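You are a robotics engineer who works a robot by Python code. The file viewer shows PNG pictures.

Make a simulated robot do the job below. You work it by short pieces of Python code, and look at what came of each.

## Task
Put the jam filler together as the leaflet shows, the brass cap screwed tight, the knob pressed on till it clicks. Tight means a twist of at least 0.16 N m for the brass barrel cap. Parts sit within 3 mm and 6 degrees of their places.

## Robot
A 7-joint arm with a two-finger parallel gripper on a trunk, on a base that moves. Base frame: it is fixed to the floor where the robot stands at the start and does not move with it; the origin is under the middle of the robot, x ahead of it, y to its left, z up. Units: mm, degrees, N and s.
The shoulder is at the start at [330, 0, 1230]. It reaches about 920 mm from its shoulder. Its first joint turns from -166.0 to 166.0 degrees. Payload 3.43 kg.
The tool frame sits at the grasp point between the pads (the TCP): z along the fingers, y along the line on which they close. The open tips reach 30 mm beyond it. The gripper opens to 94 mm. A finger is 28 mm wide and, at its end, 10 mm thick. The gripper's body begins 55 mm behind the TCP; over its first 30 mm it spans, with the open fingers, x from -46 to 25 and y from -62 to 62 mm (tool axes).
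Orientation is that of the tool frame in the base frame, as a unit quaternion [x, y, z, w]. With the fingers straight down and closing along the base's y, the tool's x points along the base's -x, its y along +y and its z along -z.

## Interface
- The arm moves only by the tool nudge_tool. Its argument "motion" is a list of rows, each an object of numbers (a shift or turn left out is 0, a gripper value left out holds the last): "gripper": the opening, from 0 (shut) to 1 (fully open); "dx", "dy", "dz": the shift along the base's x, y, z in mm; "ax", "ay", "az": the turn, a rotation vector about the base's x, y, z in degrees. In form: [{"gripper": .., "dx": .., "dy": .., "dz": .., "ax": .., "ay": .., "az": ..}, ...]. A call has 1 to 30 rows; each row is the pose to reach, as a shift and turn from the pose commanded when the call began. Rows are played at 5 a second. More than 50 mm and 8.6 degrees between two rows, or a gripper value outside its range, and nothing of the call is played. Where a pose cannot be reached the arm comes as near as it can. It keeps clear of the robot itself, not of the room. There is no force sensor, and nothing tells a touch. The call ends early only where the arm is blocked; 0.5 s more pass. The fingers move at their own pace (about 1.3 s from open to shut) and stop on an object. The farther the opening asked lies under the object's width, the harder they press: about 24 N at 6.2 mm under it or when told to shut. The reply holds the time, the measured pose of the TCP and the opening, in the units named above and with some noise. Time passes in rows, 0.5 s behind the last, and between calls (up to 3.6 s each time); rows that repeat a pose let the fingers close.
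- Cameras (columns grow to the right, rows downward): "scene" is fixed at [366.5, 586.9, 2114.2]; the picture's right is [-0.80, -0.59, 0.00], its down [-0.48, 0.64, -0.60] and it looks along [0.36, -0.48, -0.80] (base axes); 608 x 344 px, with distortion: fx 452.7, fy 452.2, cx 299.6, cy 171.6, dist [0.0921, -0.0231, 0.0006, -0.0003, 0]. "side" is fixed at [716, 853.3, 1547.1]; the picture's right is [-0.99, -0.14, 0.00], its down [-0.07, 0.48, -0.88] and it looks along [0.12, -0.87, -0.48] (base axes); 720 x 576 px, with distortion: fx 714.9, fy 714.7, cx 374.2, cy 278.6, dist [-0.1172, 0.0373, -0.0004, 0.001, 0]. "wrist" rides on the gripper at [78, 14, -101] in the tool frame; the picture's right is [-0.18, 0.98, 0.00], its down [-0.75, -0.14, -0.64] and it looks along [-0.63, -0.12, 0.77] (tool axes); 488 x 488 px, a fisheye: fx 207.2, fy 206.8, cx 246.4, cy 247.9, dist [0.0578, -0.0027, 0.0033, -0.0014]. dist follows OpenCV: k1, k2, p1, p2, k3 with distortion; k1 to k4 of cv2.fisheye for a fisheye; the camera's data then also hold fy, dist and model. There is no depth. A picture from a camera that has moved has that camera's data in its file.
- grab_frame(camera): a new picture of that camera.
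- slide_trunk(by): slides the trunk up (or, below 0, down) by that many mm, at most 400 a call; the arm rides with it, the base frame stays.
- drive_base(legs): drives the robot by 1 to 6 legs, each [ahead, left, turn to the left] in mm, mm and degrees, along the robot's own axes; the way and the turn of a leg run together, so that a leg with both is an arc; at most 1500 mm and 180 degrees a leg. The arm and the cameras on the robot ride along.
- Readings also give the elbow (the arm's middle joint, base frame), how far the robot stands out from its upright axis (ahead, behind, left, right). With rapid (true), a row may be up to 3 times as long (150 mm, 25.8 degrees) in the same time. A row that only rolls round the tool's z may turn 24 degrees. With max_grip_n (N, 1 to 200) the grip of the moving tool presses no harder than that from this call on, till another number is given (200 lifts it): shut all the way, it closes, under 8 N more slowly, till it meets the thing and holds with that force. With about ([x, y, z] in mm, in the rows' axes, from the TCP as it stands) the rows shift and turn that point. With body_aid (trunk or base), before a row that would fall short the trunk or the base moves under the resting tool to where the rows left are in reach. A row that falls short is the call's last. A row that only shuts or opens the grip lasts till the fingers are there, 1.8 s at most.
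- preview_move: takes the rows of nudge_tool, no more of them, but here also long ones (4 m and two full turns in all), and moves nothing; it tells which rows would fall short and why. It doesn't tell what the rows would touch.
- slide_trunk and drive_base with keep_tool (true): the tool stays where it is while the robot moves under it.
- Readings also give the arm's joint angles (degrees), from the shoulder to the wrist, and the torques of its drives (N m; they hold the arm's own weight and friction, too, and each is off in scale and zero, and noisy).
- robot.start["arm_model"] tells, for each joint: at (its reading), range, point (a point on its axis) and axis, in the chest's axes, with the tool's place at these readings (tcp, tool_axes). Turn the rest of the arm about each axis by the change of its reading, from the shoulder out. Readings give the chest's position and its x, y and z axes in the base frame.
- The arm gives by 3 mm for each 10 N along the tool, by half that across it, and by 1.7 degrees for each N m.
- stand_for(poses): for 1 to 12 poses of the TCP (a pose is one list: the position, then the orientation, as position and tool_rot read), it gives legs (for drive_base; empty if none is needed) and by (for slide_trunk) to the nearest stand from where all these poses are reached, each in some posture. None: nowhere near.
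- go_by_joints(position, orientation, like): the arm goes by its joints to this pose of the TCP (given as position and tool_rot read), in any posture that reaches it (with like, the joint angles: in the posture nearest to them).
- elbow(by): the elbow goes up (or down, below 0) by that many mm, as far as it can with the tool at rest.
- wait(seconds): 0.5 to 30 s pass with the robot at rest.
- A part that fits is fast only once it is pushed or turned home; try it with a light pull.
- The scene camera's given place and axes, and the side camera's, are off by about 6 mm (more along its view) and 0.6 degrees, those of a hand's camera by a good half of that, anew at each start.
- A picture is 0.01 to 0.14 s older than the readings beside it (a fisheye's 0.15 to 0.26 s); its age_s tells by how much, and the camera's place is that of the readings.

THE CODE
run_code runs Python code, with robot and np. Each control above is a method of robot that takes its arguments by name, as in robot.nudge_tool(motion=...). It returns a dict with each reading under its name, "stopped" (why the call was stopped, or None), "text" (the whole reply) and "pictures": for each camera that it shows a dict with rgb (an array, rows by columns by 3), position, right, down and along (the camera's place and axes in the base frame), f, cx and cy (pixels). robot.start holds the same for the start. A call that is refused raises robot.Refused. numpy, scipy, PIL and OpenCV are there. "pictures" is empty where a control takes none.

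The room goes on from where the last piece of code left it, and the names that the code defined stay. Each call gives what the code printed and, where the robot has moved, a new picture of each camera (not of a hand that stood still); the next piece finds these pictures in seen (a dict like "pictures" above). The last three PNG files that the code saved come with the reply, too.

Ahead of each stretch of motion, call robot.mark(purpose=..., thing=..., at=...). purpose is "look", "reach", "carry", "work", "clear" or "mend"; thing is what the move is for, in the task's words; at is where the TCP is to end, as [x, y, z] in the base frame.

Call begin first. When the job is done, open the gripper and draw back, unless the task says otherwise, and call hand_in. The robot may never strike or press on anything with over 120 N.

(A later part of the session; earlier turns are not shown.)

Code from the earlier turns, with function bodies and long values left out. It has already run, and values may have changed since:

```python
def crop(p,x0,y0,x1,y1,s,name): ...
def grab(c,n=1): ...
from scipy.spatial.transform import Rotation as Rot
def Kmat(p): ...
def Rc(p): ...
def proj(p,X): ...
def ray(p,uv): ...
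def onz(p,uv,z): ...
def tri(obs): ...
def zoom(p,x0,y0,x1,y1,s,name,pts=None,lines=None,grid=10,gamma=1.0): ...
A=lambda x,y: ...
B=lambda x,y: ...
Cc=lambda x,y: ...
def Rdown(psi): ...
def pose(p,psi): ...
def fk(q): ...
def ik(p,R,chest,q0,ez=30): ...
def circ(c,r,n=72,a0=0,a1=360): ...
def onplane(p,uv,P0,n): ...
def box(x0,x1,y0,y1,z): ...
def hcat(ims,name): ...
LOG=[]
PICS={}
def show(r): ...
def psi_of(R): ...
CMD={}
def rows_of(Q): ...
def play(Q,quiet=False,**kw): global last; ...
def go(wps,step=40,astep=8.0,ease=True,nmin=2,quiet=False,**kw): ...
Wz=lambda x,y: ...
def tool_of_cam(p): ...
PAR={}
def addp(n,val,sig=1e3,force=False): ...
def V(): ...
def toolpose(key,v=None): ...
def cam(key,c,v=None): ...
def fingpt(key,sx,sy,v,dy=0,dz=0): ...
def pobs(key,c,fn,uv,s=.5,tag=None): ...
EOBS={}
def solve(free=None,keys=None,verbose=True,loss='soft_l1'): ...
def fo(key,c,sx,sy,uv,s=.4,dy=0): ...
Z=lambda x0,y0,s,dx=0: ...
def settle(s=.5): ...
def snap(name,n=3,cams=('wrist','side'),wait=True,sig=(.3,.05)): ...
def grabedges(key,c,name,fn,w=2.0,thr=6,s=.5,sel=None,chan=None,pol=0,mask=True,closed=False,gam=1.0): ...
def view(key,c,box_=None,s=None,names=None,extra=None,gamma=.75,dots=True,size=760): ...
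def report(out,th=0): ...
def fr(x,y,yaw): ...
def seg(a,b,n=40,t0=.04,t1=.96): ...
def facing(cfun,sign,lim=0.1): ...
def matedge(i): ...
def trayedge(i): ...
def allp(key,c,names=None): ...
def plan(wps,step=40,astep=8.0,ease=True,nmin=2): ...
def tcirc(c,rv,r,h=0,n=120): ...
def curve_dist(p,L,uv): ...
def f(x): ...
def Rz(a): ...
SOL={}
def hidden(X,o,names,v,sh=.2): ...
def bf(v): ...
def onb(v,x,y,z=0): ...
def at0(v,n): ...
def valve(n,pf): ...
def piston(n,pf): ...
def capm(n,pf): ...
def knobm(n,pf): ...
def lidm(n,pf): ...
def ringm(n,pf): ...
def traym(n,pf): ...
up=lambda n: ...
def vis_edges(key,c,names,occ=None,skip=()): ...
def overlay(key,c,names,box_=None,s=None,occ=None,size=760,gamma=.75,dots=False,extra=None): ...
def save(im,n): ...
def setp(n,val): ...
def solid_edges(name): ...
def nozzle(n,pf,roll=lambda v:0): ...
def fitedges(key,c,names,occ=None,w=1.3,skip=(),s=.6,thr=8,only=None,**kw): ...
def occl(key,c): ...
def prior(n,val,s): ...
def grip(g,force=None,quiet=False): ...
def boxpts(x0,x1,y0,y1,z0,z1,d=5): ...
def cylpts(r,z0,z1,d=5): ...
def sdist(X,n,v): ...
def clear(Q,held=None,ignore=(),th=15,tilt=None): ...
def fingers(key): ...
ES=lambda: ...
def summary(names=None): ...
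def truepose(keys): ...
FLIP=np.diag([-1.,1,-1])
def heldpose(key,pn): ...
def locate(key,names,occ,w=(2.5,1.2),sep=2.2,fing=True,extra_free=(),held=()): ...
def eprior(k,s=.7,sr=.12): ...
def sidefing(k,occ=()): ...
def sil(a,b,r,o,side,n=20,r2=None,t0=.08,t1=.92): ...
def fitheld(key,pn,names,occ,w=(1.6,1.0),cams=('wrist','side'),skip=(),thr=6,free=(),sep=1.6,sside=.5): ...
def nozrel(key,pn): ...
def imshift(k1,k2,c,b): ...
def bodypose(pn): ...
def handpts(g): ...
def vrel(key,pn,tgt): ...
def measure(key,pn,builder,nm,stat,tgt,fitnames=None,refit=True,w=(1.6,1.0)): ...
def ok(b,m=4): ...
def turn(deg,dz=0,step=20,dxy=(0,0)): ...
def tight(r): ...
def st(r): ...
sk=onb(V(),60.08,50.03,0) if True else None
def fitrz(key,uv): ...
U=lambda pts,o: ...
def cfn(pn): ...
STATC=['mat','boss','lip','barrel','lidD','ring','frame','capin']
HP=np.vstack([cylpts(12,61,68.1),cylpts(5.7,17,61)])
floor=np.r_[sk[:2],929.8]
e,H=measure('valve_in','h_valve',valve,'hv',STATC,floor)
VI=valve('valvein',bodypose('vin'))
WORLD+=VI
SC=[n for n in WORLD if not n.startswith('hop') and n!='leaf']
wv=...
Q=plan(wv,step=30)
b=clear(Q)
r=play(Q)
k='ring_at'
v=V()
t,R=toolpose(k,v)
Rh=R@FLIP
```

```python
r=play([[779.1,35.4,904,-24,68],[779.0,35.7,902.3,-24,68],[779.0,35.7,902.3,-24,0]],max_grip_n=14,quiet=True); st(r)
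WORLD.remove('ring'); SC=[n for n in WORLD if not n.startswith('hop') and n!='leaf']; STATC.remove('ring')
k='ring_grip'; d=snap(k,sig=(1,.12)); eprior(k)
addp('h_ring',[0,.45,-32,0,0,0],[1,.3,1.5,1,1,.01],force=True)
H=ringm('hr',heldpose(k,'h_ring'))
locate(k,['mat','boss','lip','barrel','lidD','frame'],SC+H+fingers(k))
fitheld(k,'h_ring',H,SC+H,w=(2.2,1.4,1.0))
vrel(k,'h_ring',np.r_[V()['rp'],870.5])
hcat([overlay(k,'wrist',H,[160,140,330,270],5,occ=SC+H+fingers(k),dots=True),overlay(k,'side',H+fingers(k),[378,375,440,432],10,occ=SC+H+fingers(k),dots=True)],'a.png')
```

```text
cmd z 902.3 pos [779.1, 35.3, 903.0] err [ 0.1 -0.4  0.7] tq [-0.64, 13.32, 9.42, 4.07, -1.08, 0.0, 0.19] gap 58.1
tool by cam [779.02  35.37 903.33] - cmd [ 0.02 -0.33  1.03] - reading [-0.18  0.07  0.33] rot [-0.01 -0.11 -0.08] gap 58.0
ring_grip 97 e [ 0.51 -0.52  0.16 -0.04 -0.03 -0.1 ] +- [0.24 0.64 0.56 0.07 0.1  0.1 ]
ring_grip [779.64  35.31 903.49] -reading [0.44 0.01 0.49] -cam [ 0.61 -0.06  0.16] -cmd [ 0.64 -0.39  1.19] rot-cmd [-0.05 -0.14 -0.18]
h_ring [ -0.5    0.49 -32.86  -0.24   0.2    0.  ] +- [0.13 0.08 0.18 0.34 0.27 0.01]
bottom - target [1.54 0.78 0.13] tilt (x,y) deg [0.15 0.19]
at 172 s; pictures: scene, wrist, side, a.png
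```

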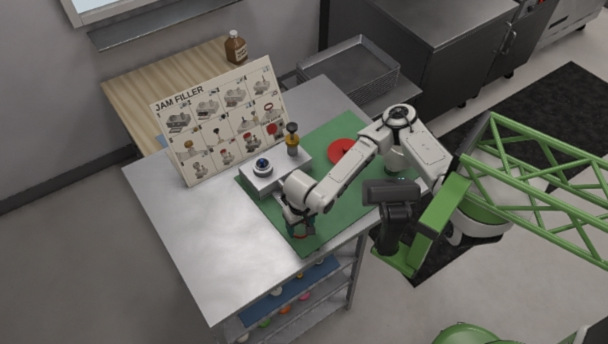

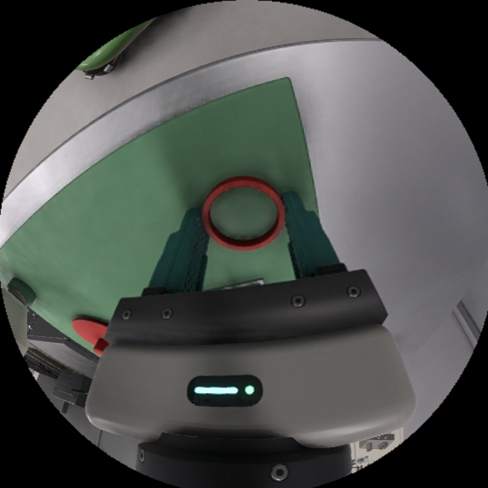

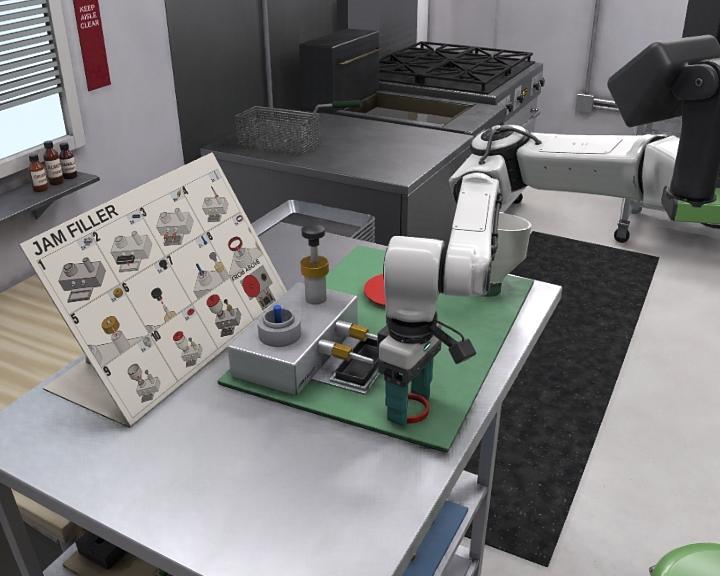

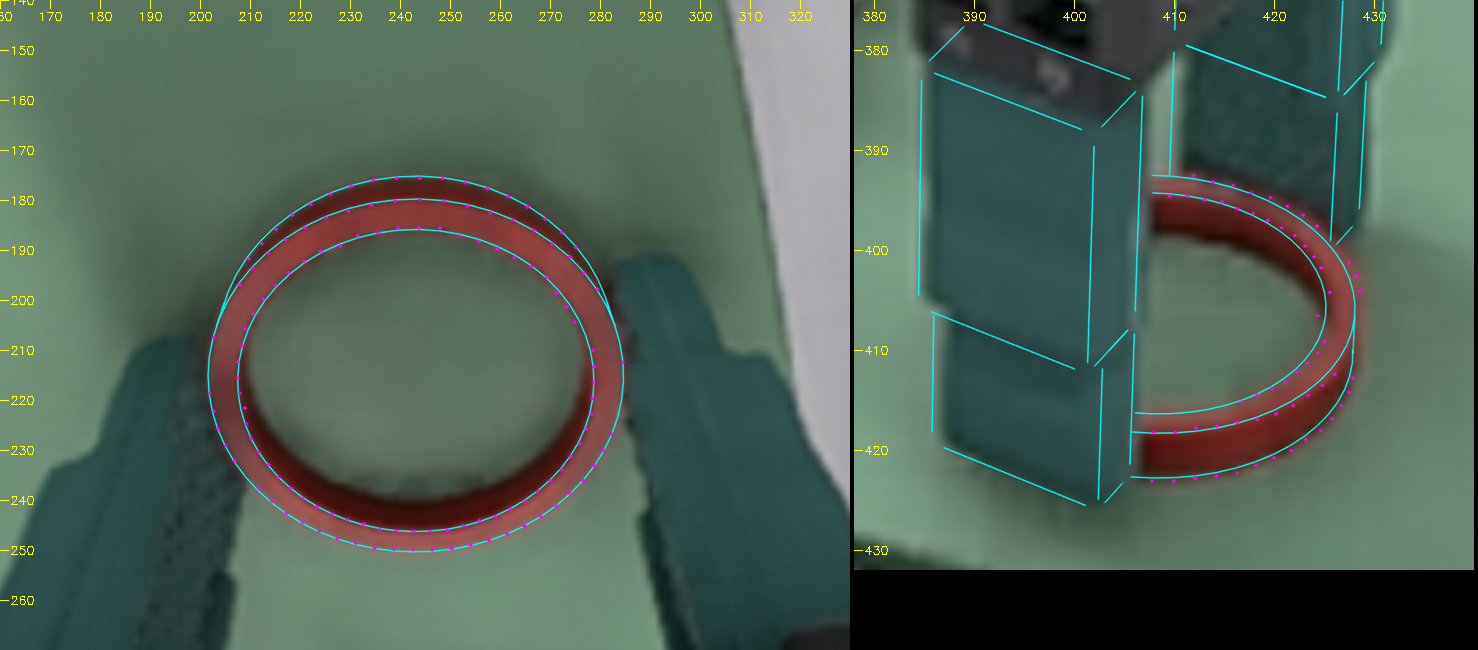

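```python
HP=np.vstack([cylpts(29.5,24.6,32.9),cylpts(25.2,24.6,32.9)])
Q=plan([([783,34,945],-24,0),([880,-2,1016],-24,0),([972,-39,1034],-24,0),([989.5,-44.8,1020],-24,0),([990.2,-44.9,1003],-24,0)],step=30)
b=clear(Q,HP); ok(b,3)
robot.mark(purpose='carry',thing='ring',at=[989.2,-45.2,989.6])
r=play(Q)
seat=np.r_[sk[:2],956.7]
prior('h_ring',V()['h_ring'],[.3,.15,.4,.7,1,.01])
e,H=measure('ring_pre','h_ring',ringm,'hr',STATC,seat)
k='ring_pre'
hcat([overlay(k,'wrist',H+['lip','boss'],[185,140,305,260],6,occ=SC+H+fingers(k),dots=True),overlay(k,'side',H+['lip','boss'],[250,275,310,350],9,occ=SC+H+fingers(k),dots=True)],'a.png')
```

```text
rows 12 clearance: held-mat 3.0@0.2, held-lip 5.6@12.0, hand-mat 5.9@0.2, hand-lip 9.4@12.0, held-boss 13.5@12.0
every row is in reach
{'stopped': None, 't': 175.0, 'position': [991.0, -45.9, 1003.9], 'tool_rot': [0.209, 0.978, 0.0, 0.001], 'finger_gap': 58.0, 'joint angles': [33.1, 88.5, -90.1, 83.1, 88.4, -89.7, 74.1], 'joint torques': [0.17, 18.8, 9.82, 2.44, -0.97, -0.04, 0.17], 'elbow': [701.6, -231.8, 1211.6]}
cmd [ 990.2  -44.9 1003. ] -24.0 err [ 0.8 -1.   0.9] rot err [-0.02 -0.11 -0.13]
tool by cam [ 991.86  -46.06 1004.05] - cmd [ 1.66 -1.16  1.05] - reading [ 1.16 -0.26  0.25] rot [-0.08 -0.07 -0.08] gap 58.0
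ring_pre 301 e [-1.18  0.16 -1.82 -0.22  0.12 -0.  ] +- [0.09 0.14 0.18 0.04 0.06 0.04]
ring_pre [ 990.79  -45.45 1002.22] -reading [ 0.09  0.35 -1.58] -cam [-1.07  0.62 -1.82] -cmd [ 0.59 -0.55 -0.78] rot-cmd [-0.3   0.05 -0.08]
h_ring [ -0.57   0.57 -32.57  -0.13   0.95  -0.  ] +- [0.14 0.07 0.2  0.39 0.29 0.01]
bottom - target [ 1.61 -0.15 12.95] tilt (x,y) deg [0.97 0.03]
at 176 s; pictures: scene, wrist, side, a.png
```

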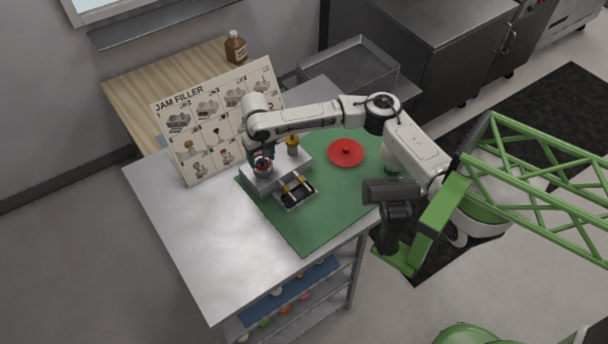

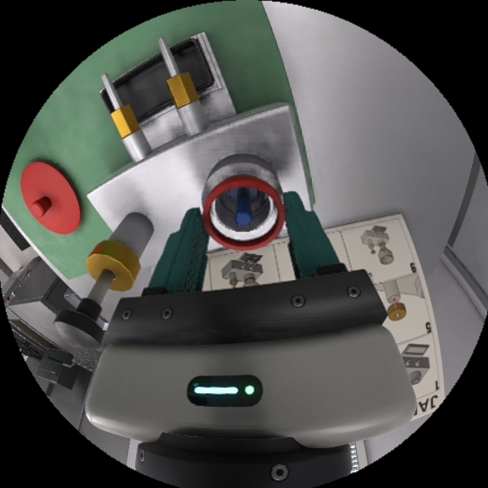

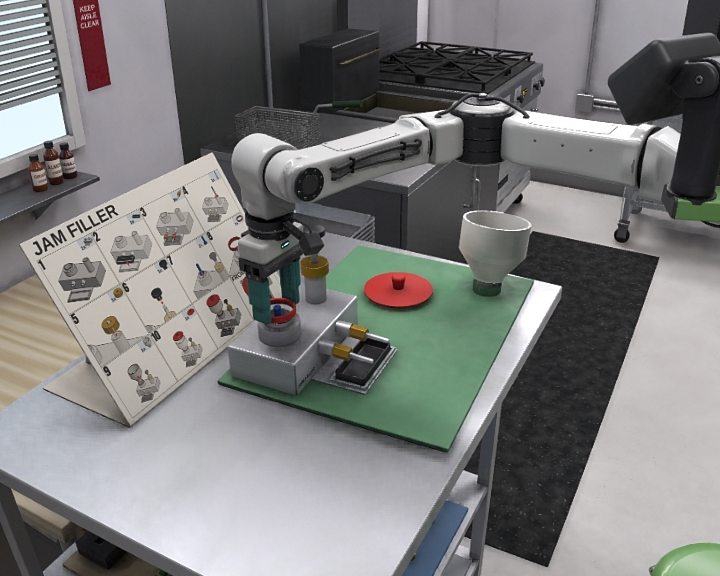

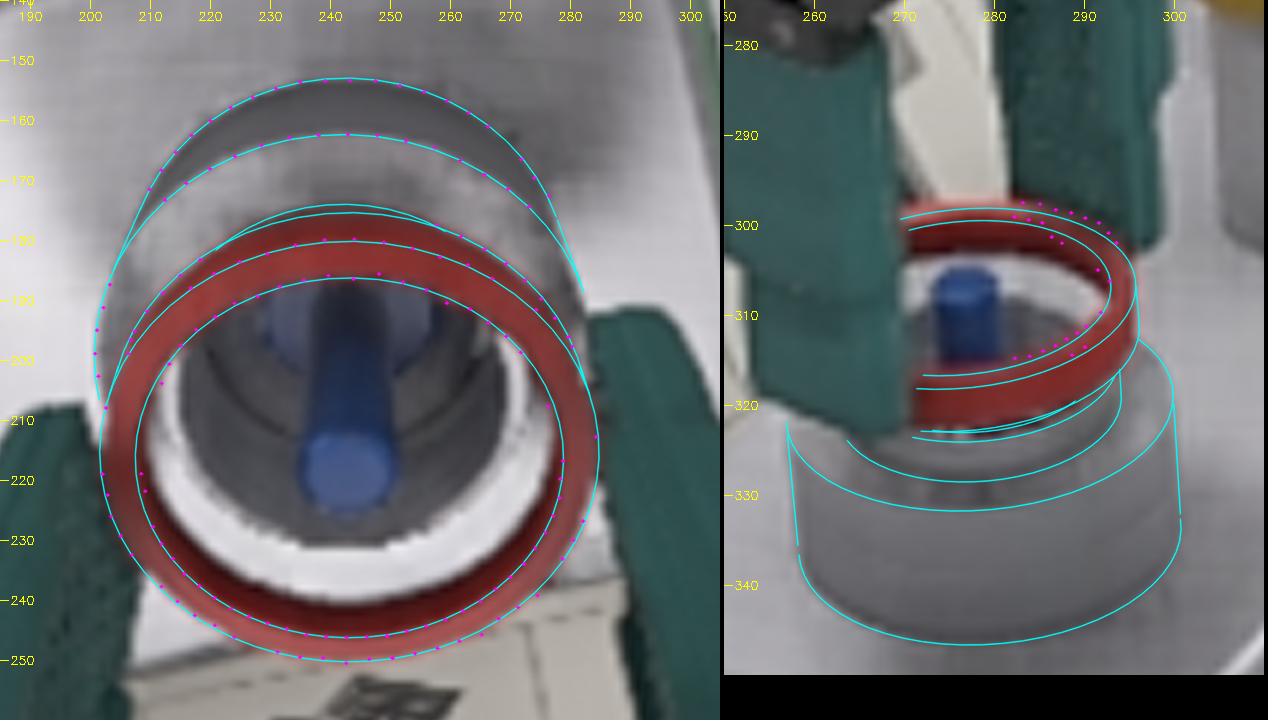

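```python
def joint(key,pn,H,stat,tgt,ws=(2,1.2),sside=.3,useF=False):
    fn=fingers(key)
    for w in ws:
        fitedges(key,'side',H+(fn if useF else []),SC+H+fn,w=w,thr=5,mask=False,sep=1.2,s=sside)
        fitedges(key,'wrist',stat,SC+H+fn,w=1.2,sep=2.2)
        solve(free=[pn,'e_'+key],keys=[key],verbose=False)
    print(PAR[pn]['v'],PAR['e_'+key]['v'],PAR['e_'+key]['sd']); truepose([key]); return vrel(key,pn,tgt)
prior('h_ring',[-.5,.5,-32.8,-.2,.4,0],[.3,.15,.3,.5,.6,.01])
e=joint(k,'h_ring',H,STATC,seat)
hcat([overlay(k,'wrist',H+['lip','boss'],[185,140,305,260],6,occ=SC+H+fingers(k),dots=True),overlay(k,'side',H+['lip','boss']+fingers(k),[245,275,310,350],10,occ=SC+H+fingers(k),dots=True)],'a.png')
```

```text
[ -0.79   0.55 -32.15  -0.11   1.16   0.  ] [-1.29  0.04 -1.29 -0.13  0.12  0.05] [0.09 0.11 0.14 0.04 0.06 0.04]
ring_pre [ 990.68  -45.56 1002.75] -reading [-0.02  0.24 -1.05] -cam [-1.18  0.5  -1.3 ] -cmd [ 0.48 -0.66 -0.25] rot-cmd [-0.22  0.05 -0.03]
bottom - target [ 1.29 -0.15 13.9 ] tilt (x,y) deg [ 1.15 -0.15]
at 176 s; pictures: a.png
```

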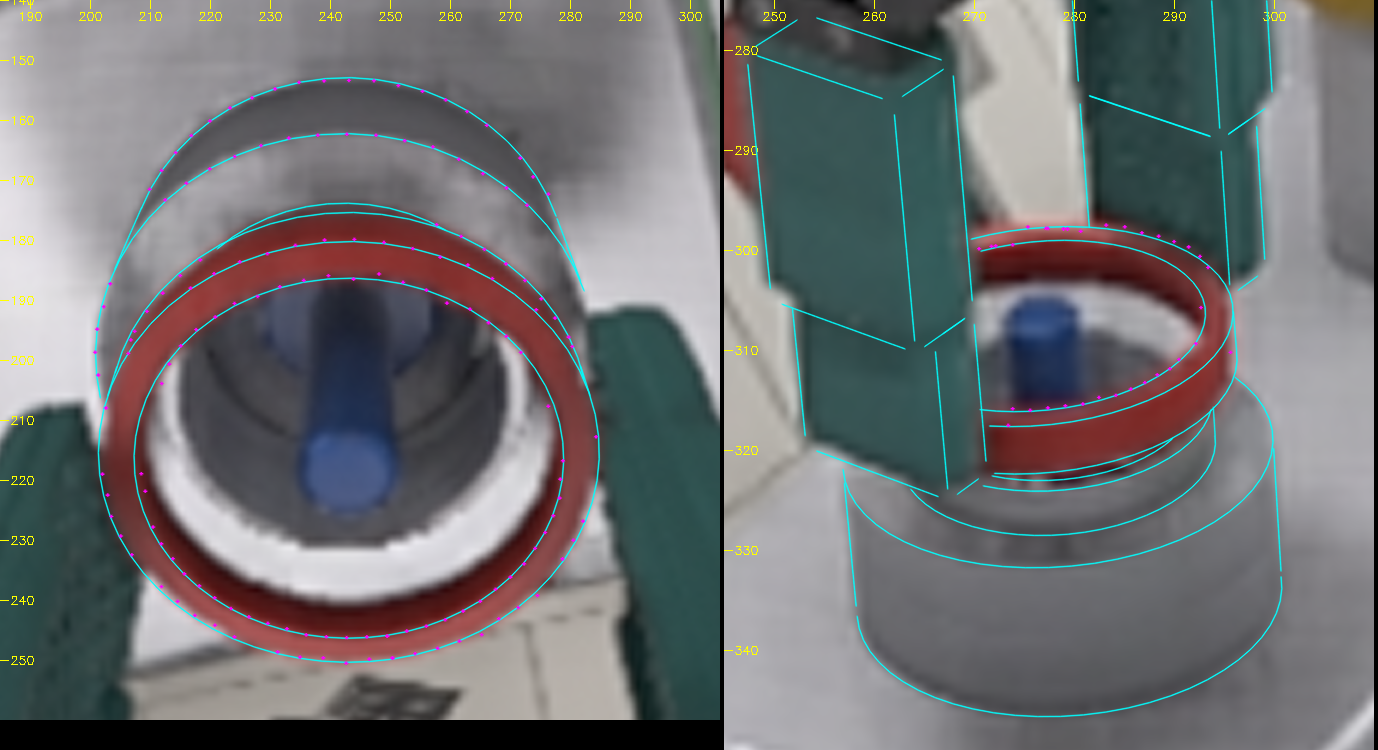

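```python
p=CMD['p']+np.array([-1.4,.2,0])
r=play([np.r_[p+[.4,0,-2],-24,0],np.r_[p+[0,0,-4],-24,0]],quiet=True); st(r)
prior('h_ring',V()['h_ring'],[.2,.1,.2,.4,.4,.01])
k='ring_a'; e,H=measure(k,'h_ring',ringm,'hr',STATC,seat); e=joint(k,'h_ring',H,STATC,seat)
hcat([overlay(k,'wrist',H+['lip','boss'],[185,140,305,260],6,occ=SC+H+fingers(k),dots=True),overlay(k,'side',H+['lip','boss']+fingers(k),[245,275,310,350],10,occ=SC+H+fingers(k),dots=True)],'a.png')
```

```text
cmd z 999.0 pos [990.2, -44.5, 999.3] err [1.4 0.2 0.3] tq [-1.08, 18.63, 10.34, 1.79, -0.96, -0.1, 0.18] gap 58.0
tool by cam [989.76 -44.45 999.81] - cmd [0.96 0.25 0.81] - reading [-0.64 -0.05  1.01] rot [-0.02 -0.08  0.02] gap 58.0
ring_a 285 e [-0.1  -0.57 -1.37 -0.25  0.15 -0.08] +- [0.1  0.16 0.2  0.04 0.06 0.04]
ring_a [989.76 -44.56 998.43] -reading [-0.64 -0.16 -0.37] -cam [ 0.   -0.11 -1.38] -cmd [ 0.96  0.14 -0.57] rot-cmd [-0.27  0.07 -0.07]
h_ring [ -0.84   0.59 -32.18  -0.19   1.35   0.  ] +- [0.09 0.06 0.13 0.29 0.22 0.01]
bottom - target [0.33 0.88 9.56] tilt (x,y) deg [ 1.38 -0.11]
[ -0.85   0.59 -32.09  -0.21   1.34   0.  ] [-0.11 -0.74 -1.25 -0.22  0.16 -0.06] [0.09 0.12 0.13 0.04 0.06 0.04]
ring_a [989.75 -44.72 998.56] -reading [-0.65 -0.32 -0.24] -cam [-0.01 -0.28 -1.25] -cmd [ 0.95 -0.02 -0.44] rot-cmd [-0.24  0.08 -0.05]
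bottom - target [0.31 0.74 9.77] tilt (x,y) deg [ 1.38 -0.11]
at 177 s; pictures: scene, wrist, side, a.png
```

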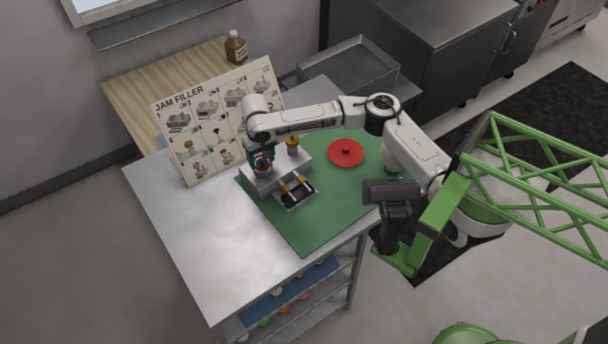

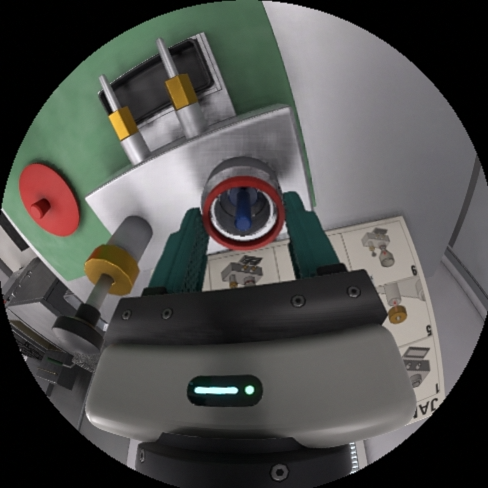

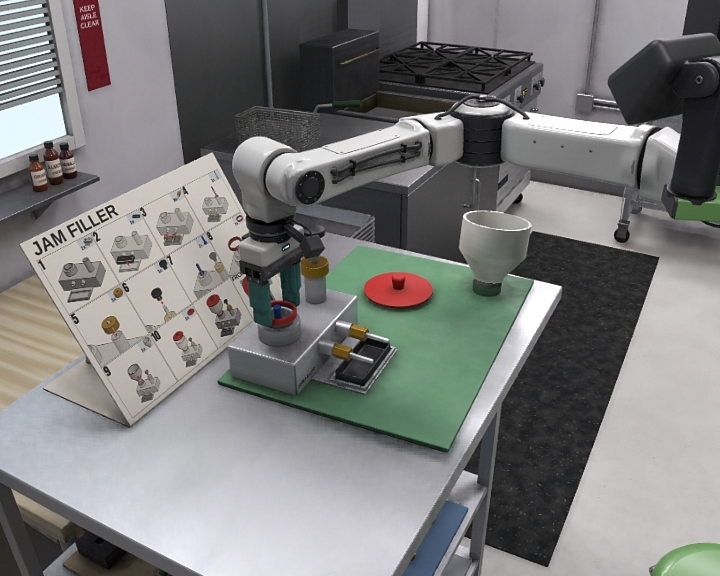

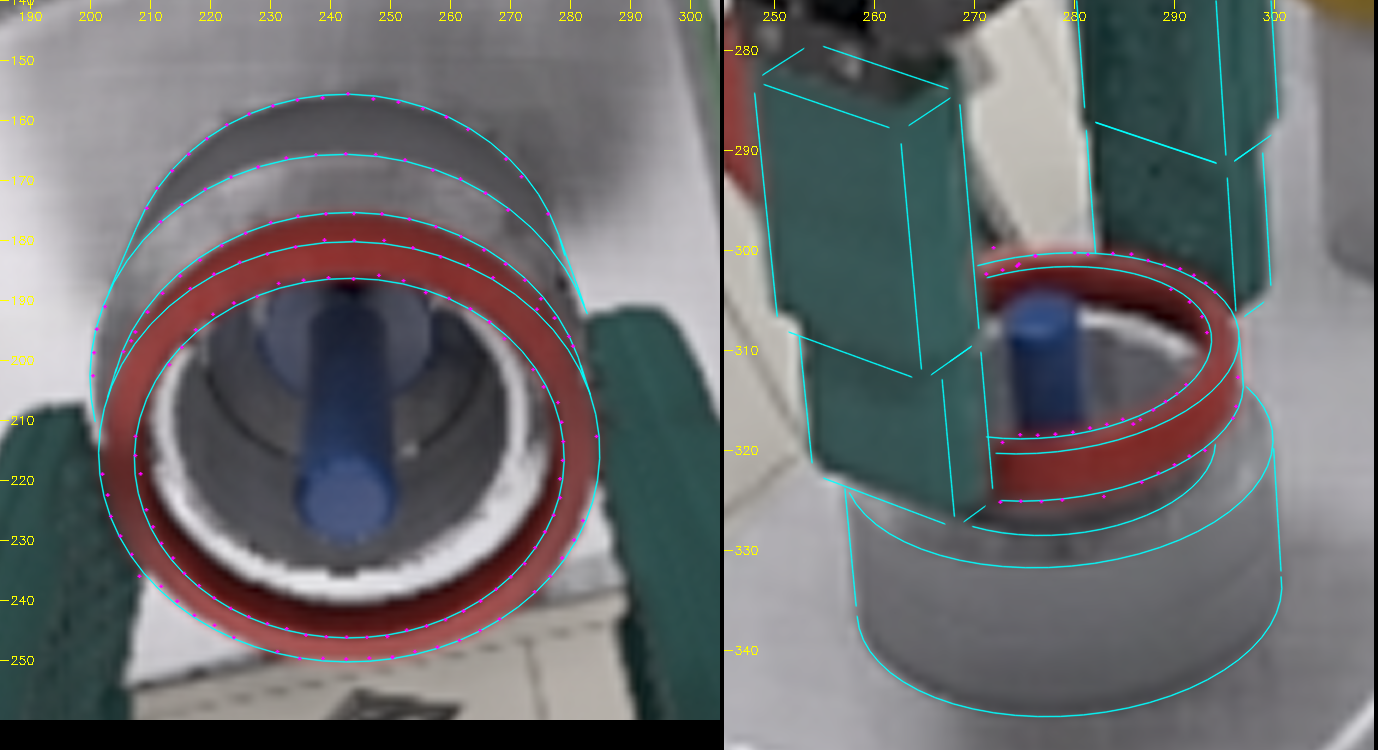

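```python
p=CMD['p']+np.array([-.3,-.7,0])
r=play([np.r_[p+[0,0,-z],-24,0] for z in(.8,2.5,5,8,10.5)],quiet=True); st(r)
prior('h_ring',V()['h_ring'],[.3,.1,.8,.6,2,.01])
k='ring_b'; e,H=measure(k,'h_ring',ringm,'hr',STATC,seat); e=joint(k,'h_ring',H,STATC,seat); st(LOG[-1][1])
hcat([overlay(k,'wrist',H+['lip','boss'],[185,140,305,260],6,occ=SC+H+fingers(k),dots=True),overlay(k,'side',H+['lip','boss']+fingers(k),[245,275,310,350],10,occ=SC+H+fingers(k),dots=True)],'a.png')
```

```text
cmd z 988.5 pos [989.2, -44.3, 990.5] err [0.7 1.1 2. ] tq [-0.53, 17.63, 9.79, 2.41, -0.87, -0.09, 0.11] gap 58.0
tool by cam [989.87 -43.97 990.1 ] - cmd [1.37 1.43 1.6 ] - reading [ 0.77  0.33 -0.4 ] rot [-0.   -0.17 -0.03] gap 58.0
ring_b 276 e [-1.06 -1.37 -1.59 -0.3   0.16  0.  ] +- [0.09 0.11 0.14 0.04 0.07 0.04]
ring_b [988.92 -44.88 988.51] -reading [-0.18 -0.58 -1.99] -cam [-0.95 -0.91 -1.59] -cmd [0.42 0.52 0.01] rot-cmd [-0.3  -0.01 -0.03]
h_ring [ -0.93   0.62 -32.17  -0.27   1.8    0.  ] +- [0.14 0.07 0.22 0.37 0.36 0.01]
bottom - target [-0.53  0.61 -0.37] tilt (x,y) deg [ 1.74 -0.18]
[ -0.72   0.62 -32.55  -0.74   1.71   0.  ] [-0.97 -0.9  -0.86 -0.25  0.13 -0.07] [0.09 0.14 0.17 0.04 0.07 0.04]
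ring_b [989.01 -44.41 989.23] -reading [-0.09 -0.11 -1.27] -cam [-0.87 -0.44 -0.87] -cmd [0.51 0.99 0.73] rot-cmd [-0.25 -0.04 -0.1 ]
bottom - target [-0.24  1.02 -0.03] tilt (x,y) deg [1.82 0.24]
cmd z 988.5 pos [989.1, -44.3, 990.5] err [0.6 1.1 2. ] tq [-0.34, 17.81, 9.47, 2.48, -0.76, -0.01, 0.23] gap 58.0
at 179 s; pictures: scene, wrist, side, a.png
```

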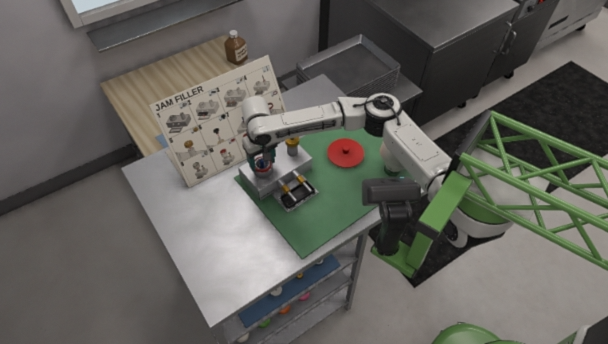

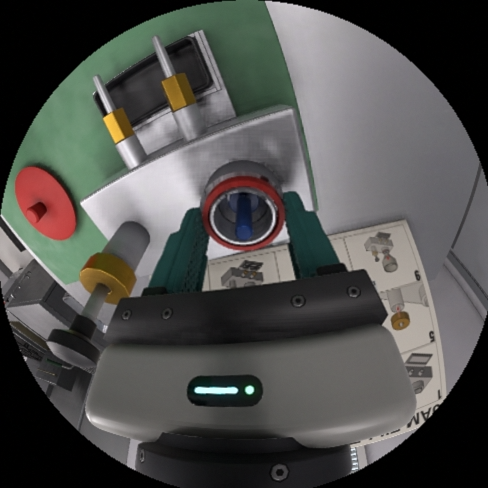

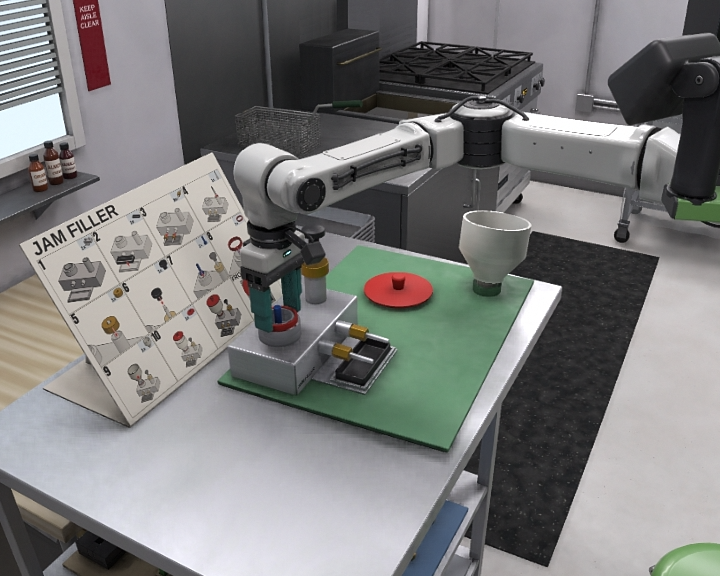

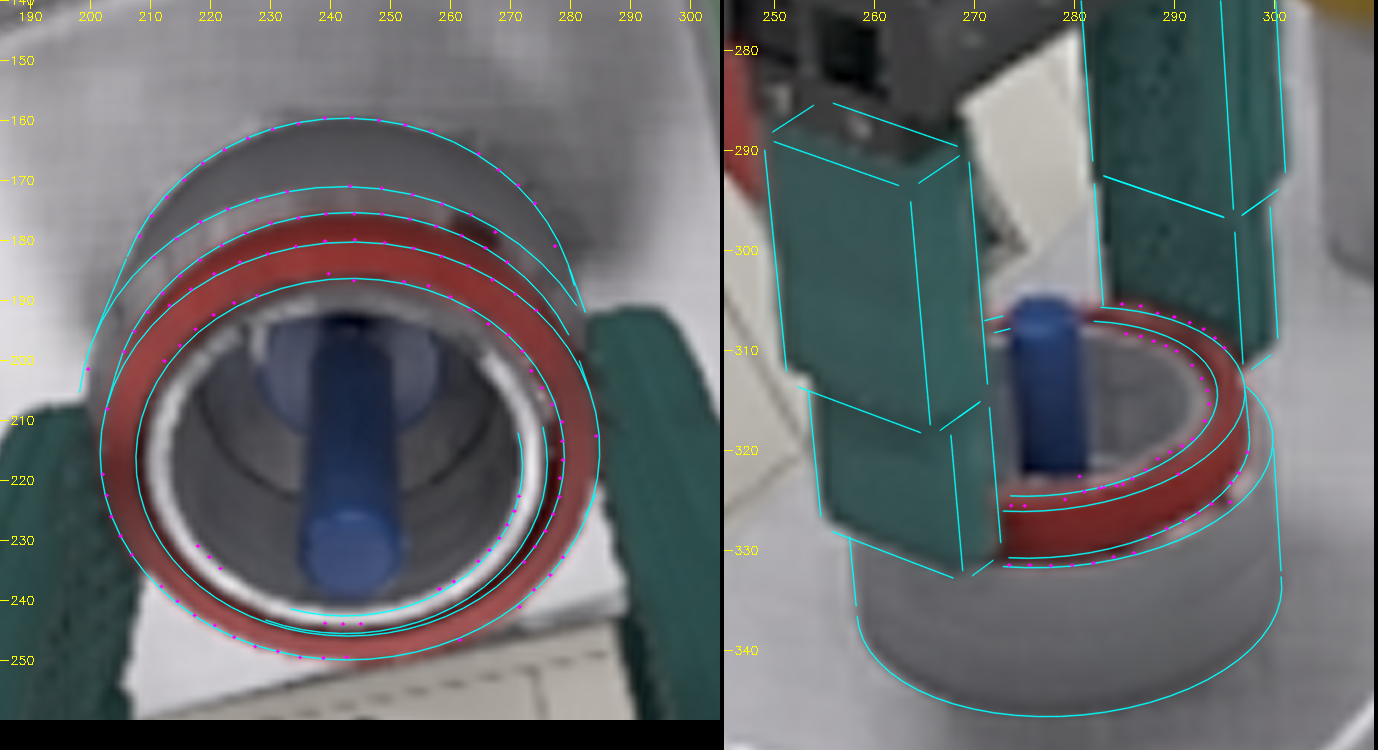

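```python
for k in ['p0','p1','tray_hi','tray_hi2','tray_lo','tray_at','knob_hi','knob_at','cap_rel','valve_at','ring_b']: print(k,[c for c in PICS[k] if c in('wrist','side','scene')],'e_'+k in PAR)
PICS['ring_b']['scene']=grab('scene',6)
hcat([zoom(PICS['p0']['wrist'],280,255,420,400,5,None,gamma=.8),zoom(PICS['p1']['wrist'],330,230,480,400,4.3,None,gamma=.8)],'a.png')
hcat([zoom(PICS['knob_at']['wrist'],0,175,160,420,3.6,None,gamma=.7),zoom(PICS['knob_hi']['wrist'],0,160,170,380,4,None,gamma=.7)],'b.png')
hcat([zoom(PICS['tray_at']['wrist'],0,220,170,460,3.6,None,gamma=.7),zoom(PICS['ring_b']['side'],465,265,510,302,16,None,gamma=.7)],'c.png')
```

```text
p0 ['wrist', 'side', 'scene'] True
p1 ['wrist', 'side'] True
tray_hi ['wrist', 'side'] True
tray_hi2 ['wrist', 'side'] True
tray_lo ['wrist', 'side', 'scene'] True
tray_at ['wrist', 'side'] True
knob_hi ['wrist', 'side'] True
knob_at ['wrist', 'side'] True
cap_rel ['wrist', 'side'] True
valve_at ['wrist', 'side'] True
ring_b ['wrist', 'side'] True
at 179 s; pictures: a.png, b.png, c.png
```

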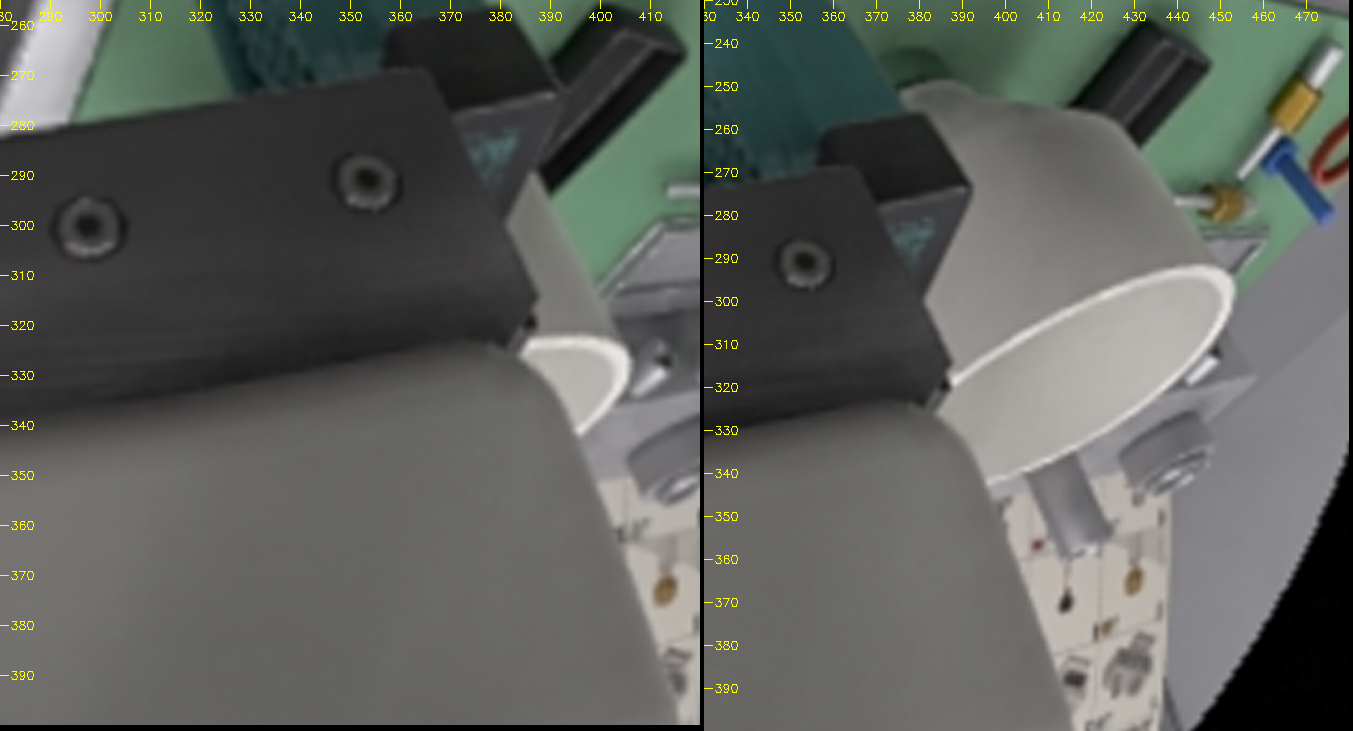

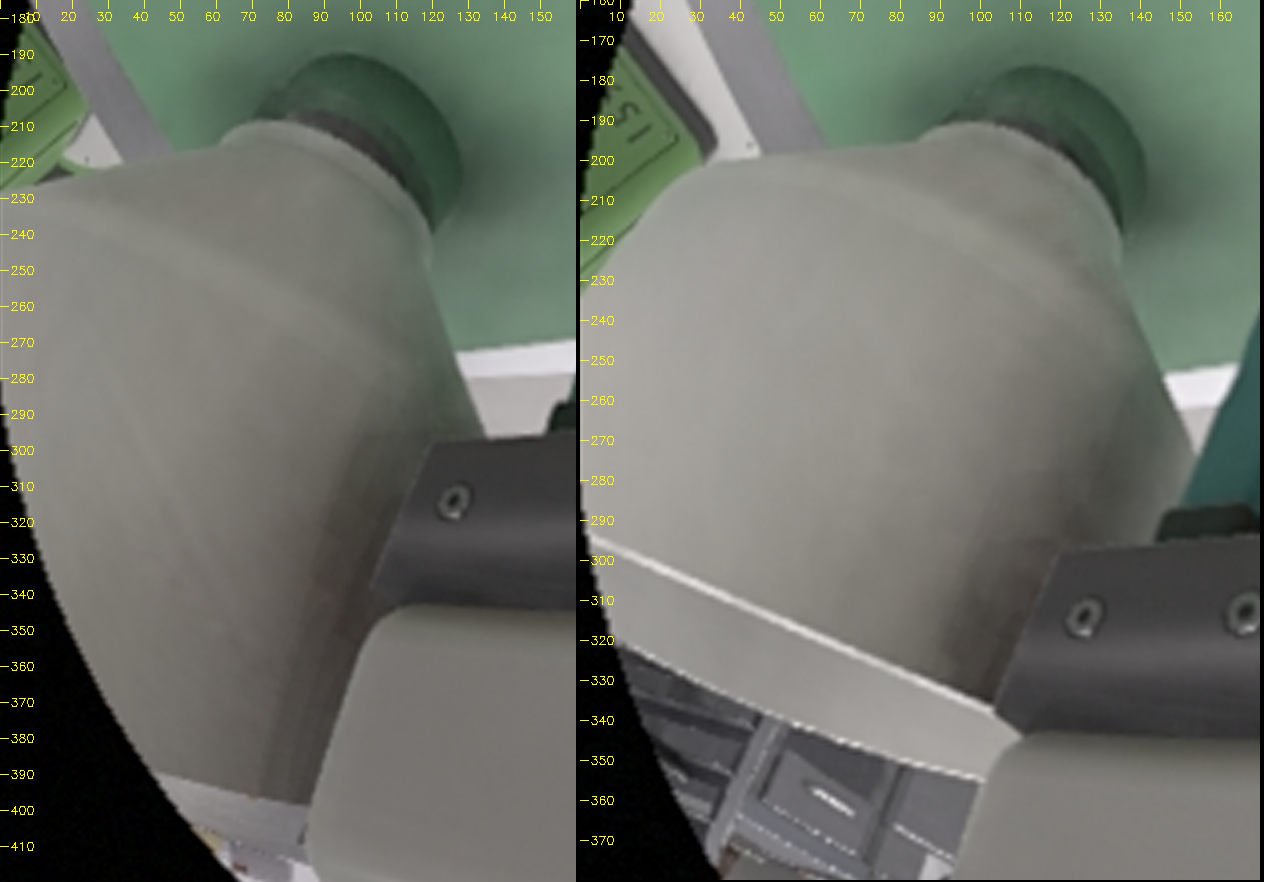

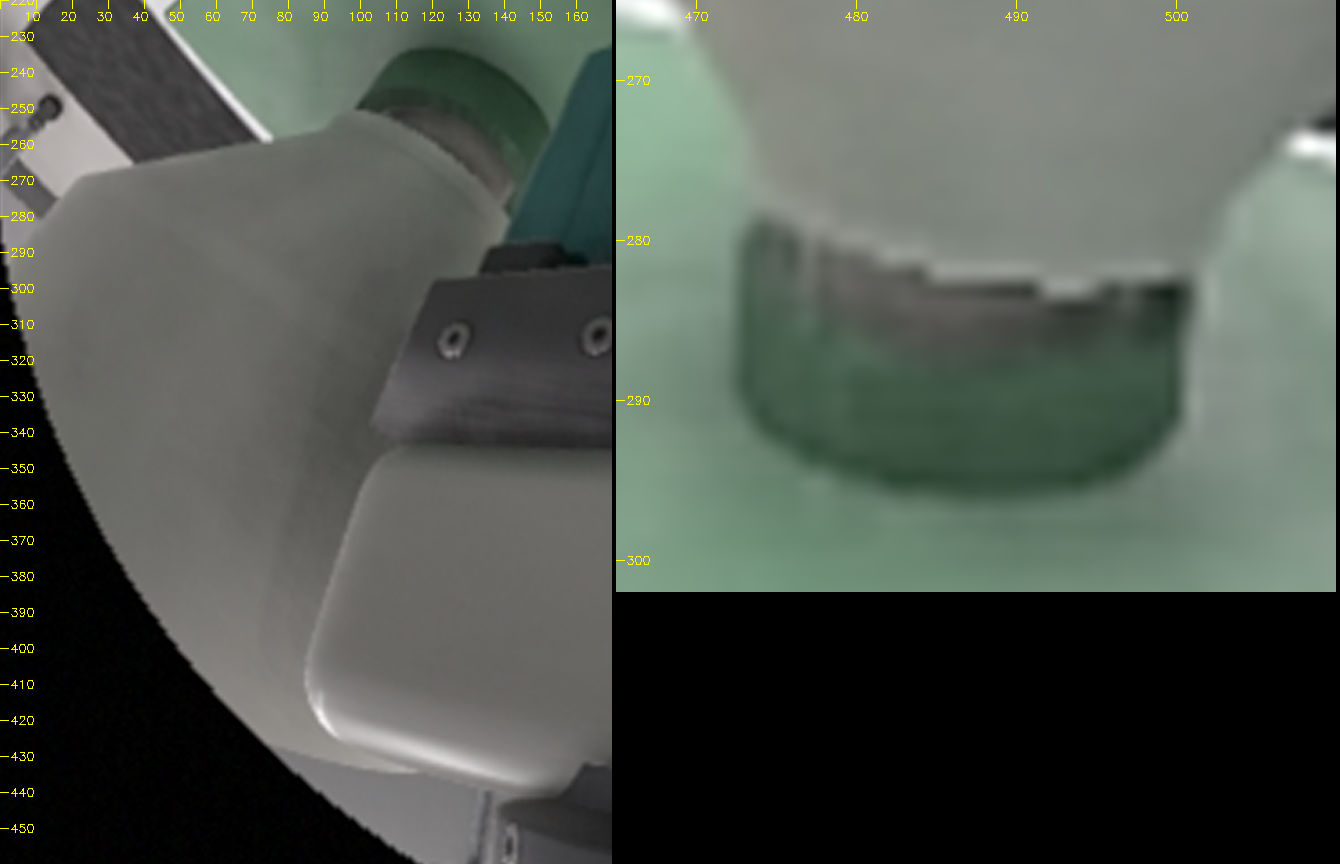

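```python
addp('hd',[63,62,58.5,108,26.5,114,20,134],[2,4,2,5,3,5,2,.01],force=True)
addp('hopp',[656.5,-365.75,1003.2,10.64,-4.22],[5,5,5,4,4],force=True)
addp('hop0p',[666,-339.5,1004,0,0],[5,5,5,.2,.2],force=True)
addp('stand',[666,-340,25.5,18,22.5],[4,4,3,4,2],force=True)
def rimpose(pn): return lambda v:(v[pn][:3],Rot.from_rotvec(np.radians([v[pn][3],v[pn][4],0])).as_matrix())
def hprof(v):
    R,hc,Ri,z2,rc,z3,rs,L=v['hd']; return R,hc,Ri,z2,rc,z3,rs,L
def hrad(z,v):
    R,hc,Ri,z2,rc,z3,rs,L=hprof(v); d=-z
    return np.where((d<0)|(d>L),-1,np.where(d<z3,np.interp(d,[0,hc,z2,z3],[R,R,rc,rc]),rs))
def hhid(X,o,pf,v):
    O,Rm=pf(v); P_=(X-O)@Rm; oo=(o-O)@Rm; D=oo-P_; D/=np.linalg.norm(D,axis=1)[:,None]
    t=np.arange(.5,260,.7); S=P_[:,None]+D[:,None]*t[None,:,None]; rr=np.hypot(S[...,0],S[...,1]); ro=hrad(S[...,2],v)
    th=v['hd'][0]-v['hd'][2]
    return ((rr<ro-.35)&(rr>ro-th+.35-np.where(-S[...,2]>v['hd'][1],1,0))&(S[...,2]<-.2)).any(1)
def hedges(n,pf):
    E={}
    def C(nm,ri,zi,N=120): E[n+'.'+nm]=lambda v,o:(lambda O,Rm:circ([0,0,0 if zi is None else -v['hd'][zi]],v['hd'][ri],N)@Rm.T+O)(*pf(v))
    C('ro',0,None); C('ri',2,None); C('col',4,5,60); C('bot',6,7,60); C('kn',0,1)
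    def S(nm,r1,z1,r2,z2):
        for sd in(-1,1):
            def fn(v,o,sd=sd):
                O,Rm=pf(v); h=v['hd']; a=0 if z1 is None else -h[z1]; b=-h[z2]; k=(h[r1]-h[r2])/(a-b); oo=(o-O)@Rm
                ph=np.arctan2(oo[1],oo[0])+sd*np.arccos(np.clip((h[r1]+k*(oo[2]-a))/np.hypot(*oo[:2]),-1,1)); u=np.array([np.cos(ph),np.sin(ph),0])
                return seg(u*h[r1]+[0,0,a],u*h[r2]+[0,0,b],24,.08,.92)@Rm.T+O
            E['%s.%s%d'%(n,nm,sd)]=fn
    S('cy',0,None,0,1); S('co',0,1,4,3); S('cl',4,3,4,5); S('sp',6,5,6,7)
    return E
SOL['stand']=('cyl',lambda v:(np.r_[v['stand'][:2],v['z0'][0]],np.eye(3),(v['stand'][2],0,v['stand'][3],v['stand'][4])))
def hvis(key,c,n,pf,occ=(),skip=('kn',)):
    v=V(); o=cam(key,c)['position']; out={}
    E=hedges(n,pf)
    if 'stand' in occ: E.update(solid_edges('stand'))
    for en,fn in E.items():
        if any(en.split('.')[1].startswith(s) for s in skip) and not en.startswith('stand'): continue
        X=fn(v,o); ok_=~hhid(X,o,pf,v)&~hidden(X,o,list(occ),v)
        if ok_.sum()>2: out[en]=(fn,X,ok_)
    return out
def hfit(key,c,n,pf,occ=(),w=2,thr=5,skip=('kn',),s=.5,mask=True,sep=1.6):
    VE=hvis(key,c,n,pf,occ,skip); p=cam(key,c); Qs={en:proj(p,X[o_]) for en,(fn,X,o_) in VE.items()}; N=0
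    for kk in [kk for kk in EOBS if kk[:2]==(key,c) and kk[2].split('.')[0] in(n,'stand')]: del EOBS[kk]
    for en,(fn,X,o_) in VE.items():
        q=proj(p,X); oth=np.vstack([Qs[e] for e in Qs if e!=en]); o2=o_&(np.sqrt(((q[:,None]-oth[None])**2).sum(2).min(1))>sep)
        if c=='wrist': o2&=np.hypot(q[:,0]-244,q[:,1]-244)<236
        N+=grabedges(key,c,en,fn,w=w,thr=thr,s=s,sel=lambda X_,q_,i:o2[i],mask=mask and c=='wrist')
    return N
def hover(key,c,n,pf,box_,s,occ=(),names=(),skip=()):
    L=[]
    for en,(fn,X,o_) in hvis(key,c,n,pf,occ,skip).items():
        ii=np.where(o_)[0]; L+=[X[g] for g in np.split(ii,np.where(np.diff(ii)>1)[0]+1) if len(g)>1]
    return overlay(key,c,list(names),box_,s,occ=list(occ)+list(names) if names else None,dots=True,extra=L)
pT=rimpose('hopp'); pU=rimpose('hop0p')
hcat([hover('knob_hi','wrist','hp',pT,[0,160,170,380],3.4,['stand']),hover('tray_hi','wrist','hp',pT,[50,140,220,320],4,['stand'])],'a.png')
hcat([hover('tray_lo','wrist','hp',pT,[0,190,180,380],4,['stand']),hover('ring_b','side','hp',pT,[450,200,545,305],7,['stand'])],'b.png')
hcat([hover('p1','wrist','hp',pU,[350,230,480,360],4,['stand']),hover('p0','side','hp',pU,[450,200,545,305],6,['stand']),hover('ring_b','scene','hp',pT,[370,120,430,185],8,['stand'])],'c.png')
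```

```text
at 179 s; pictures: a.png, b.png, c.png
```

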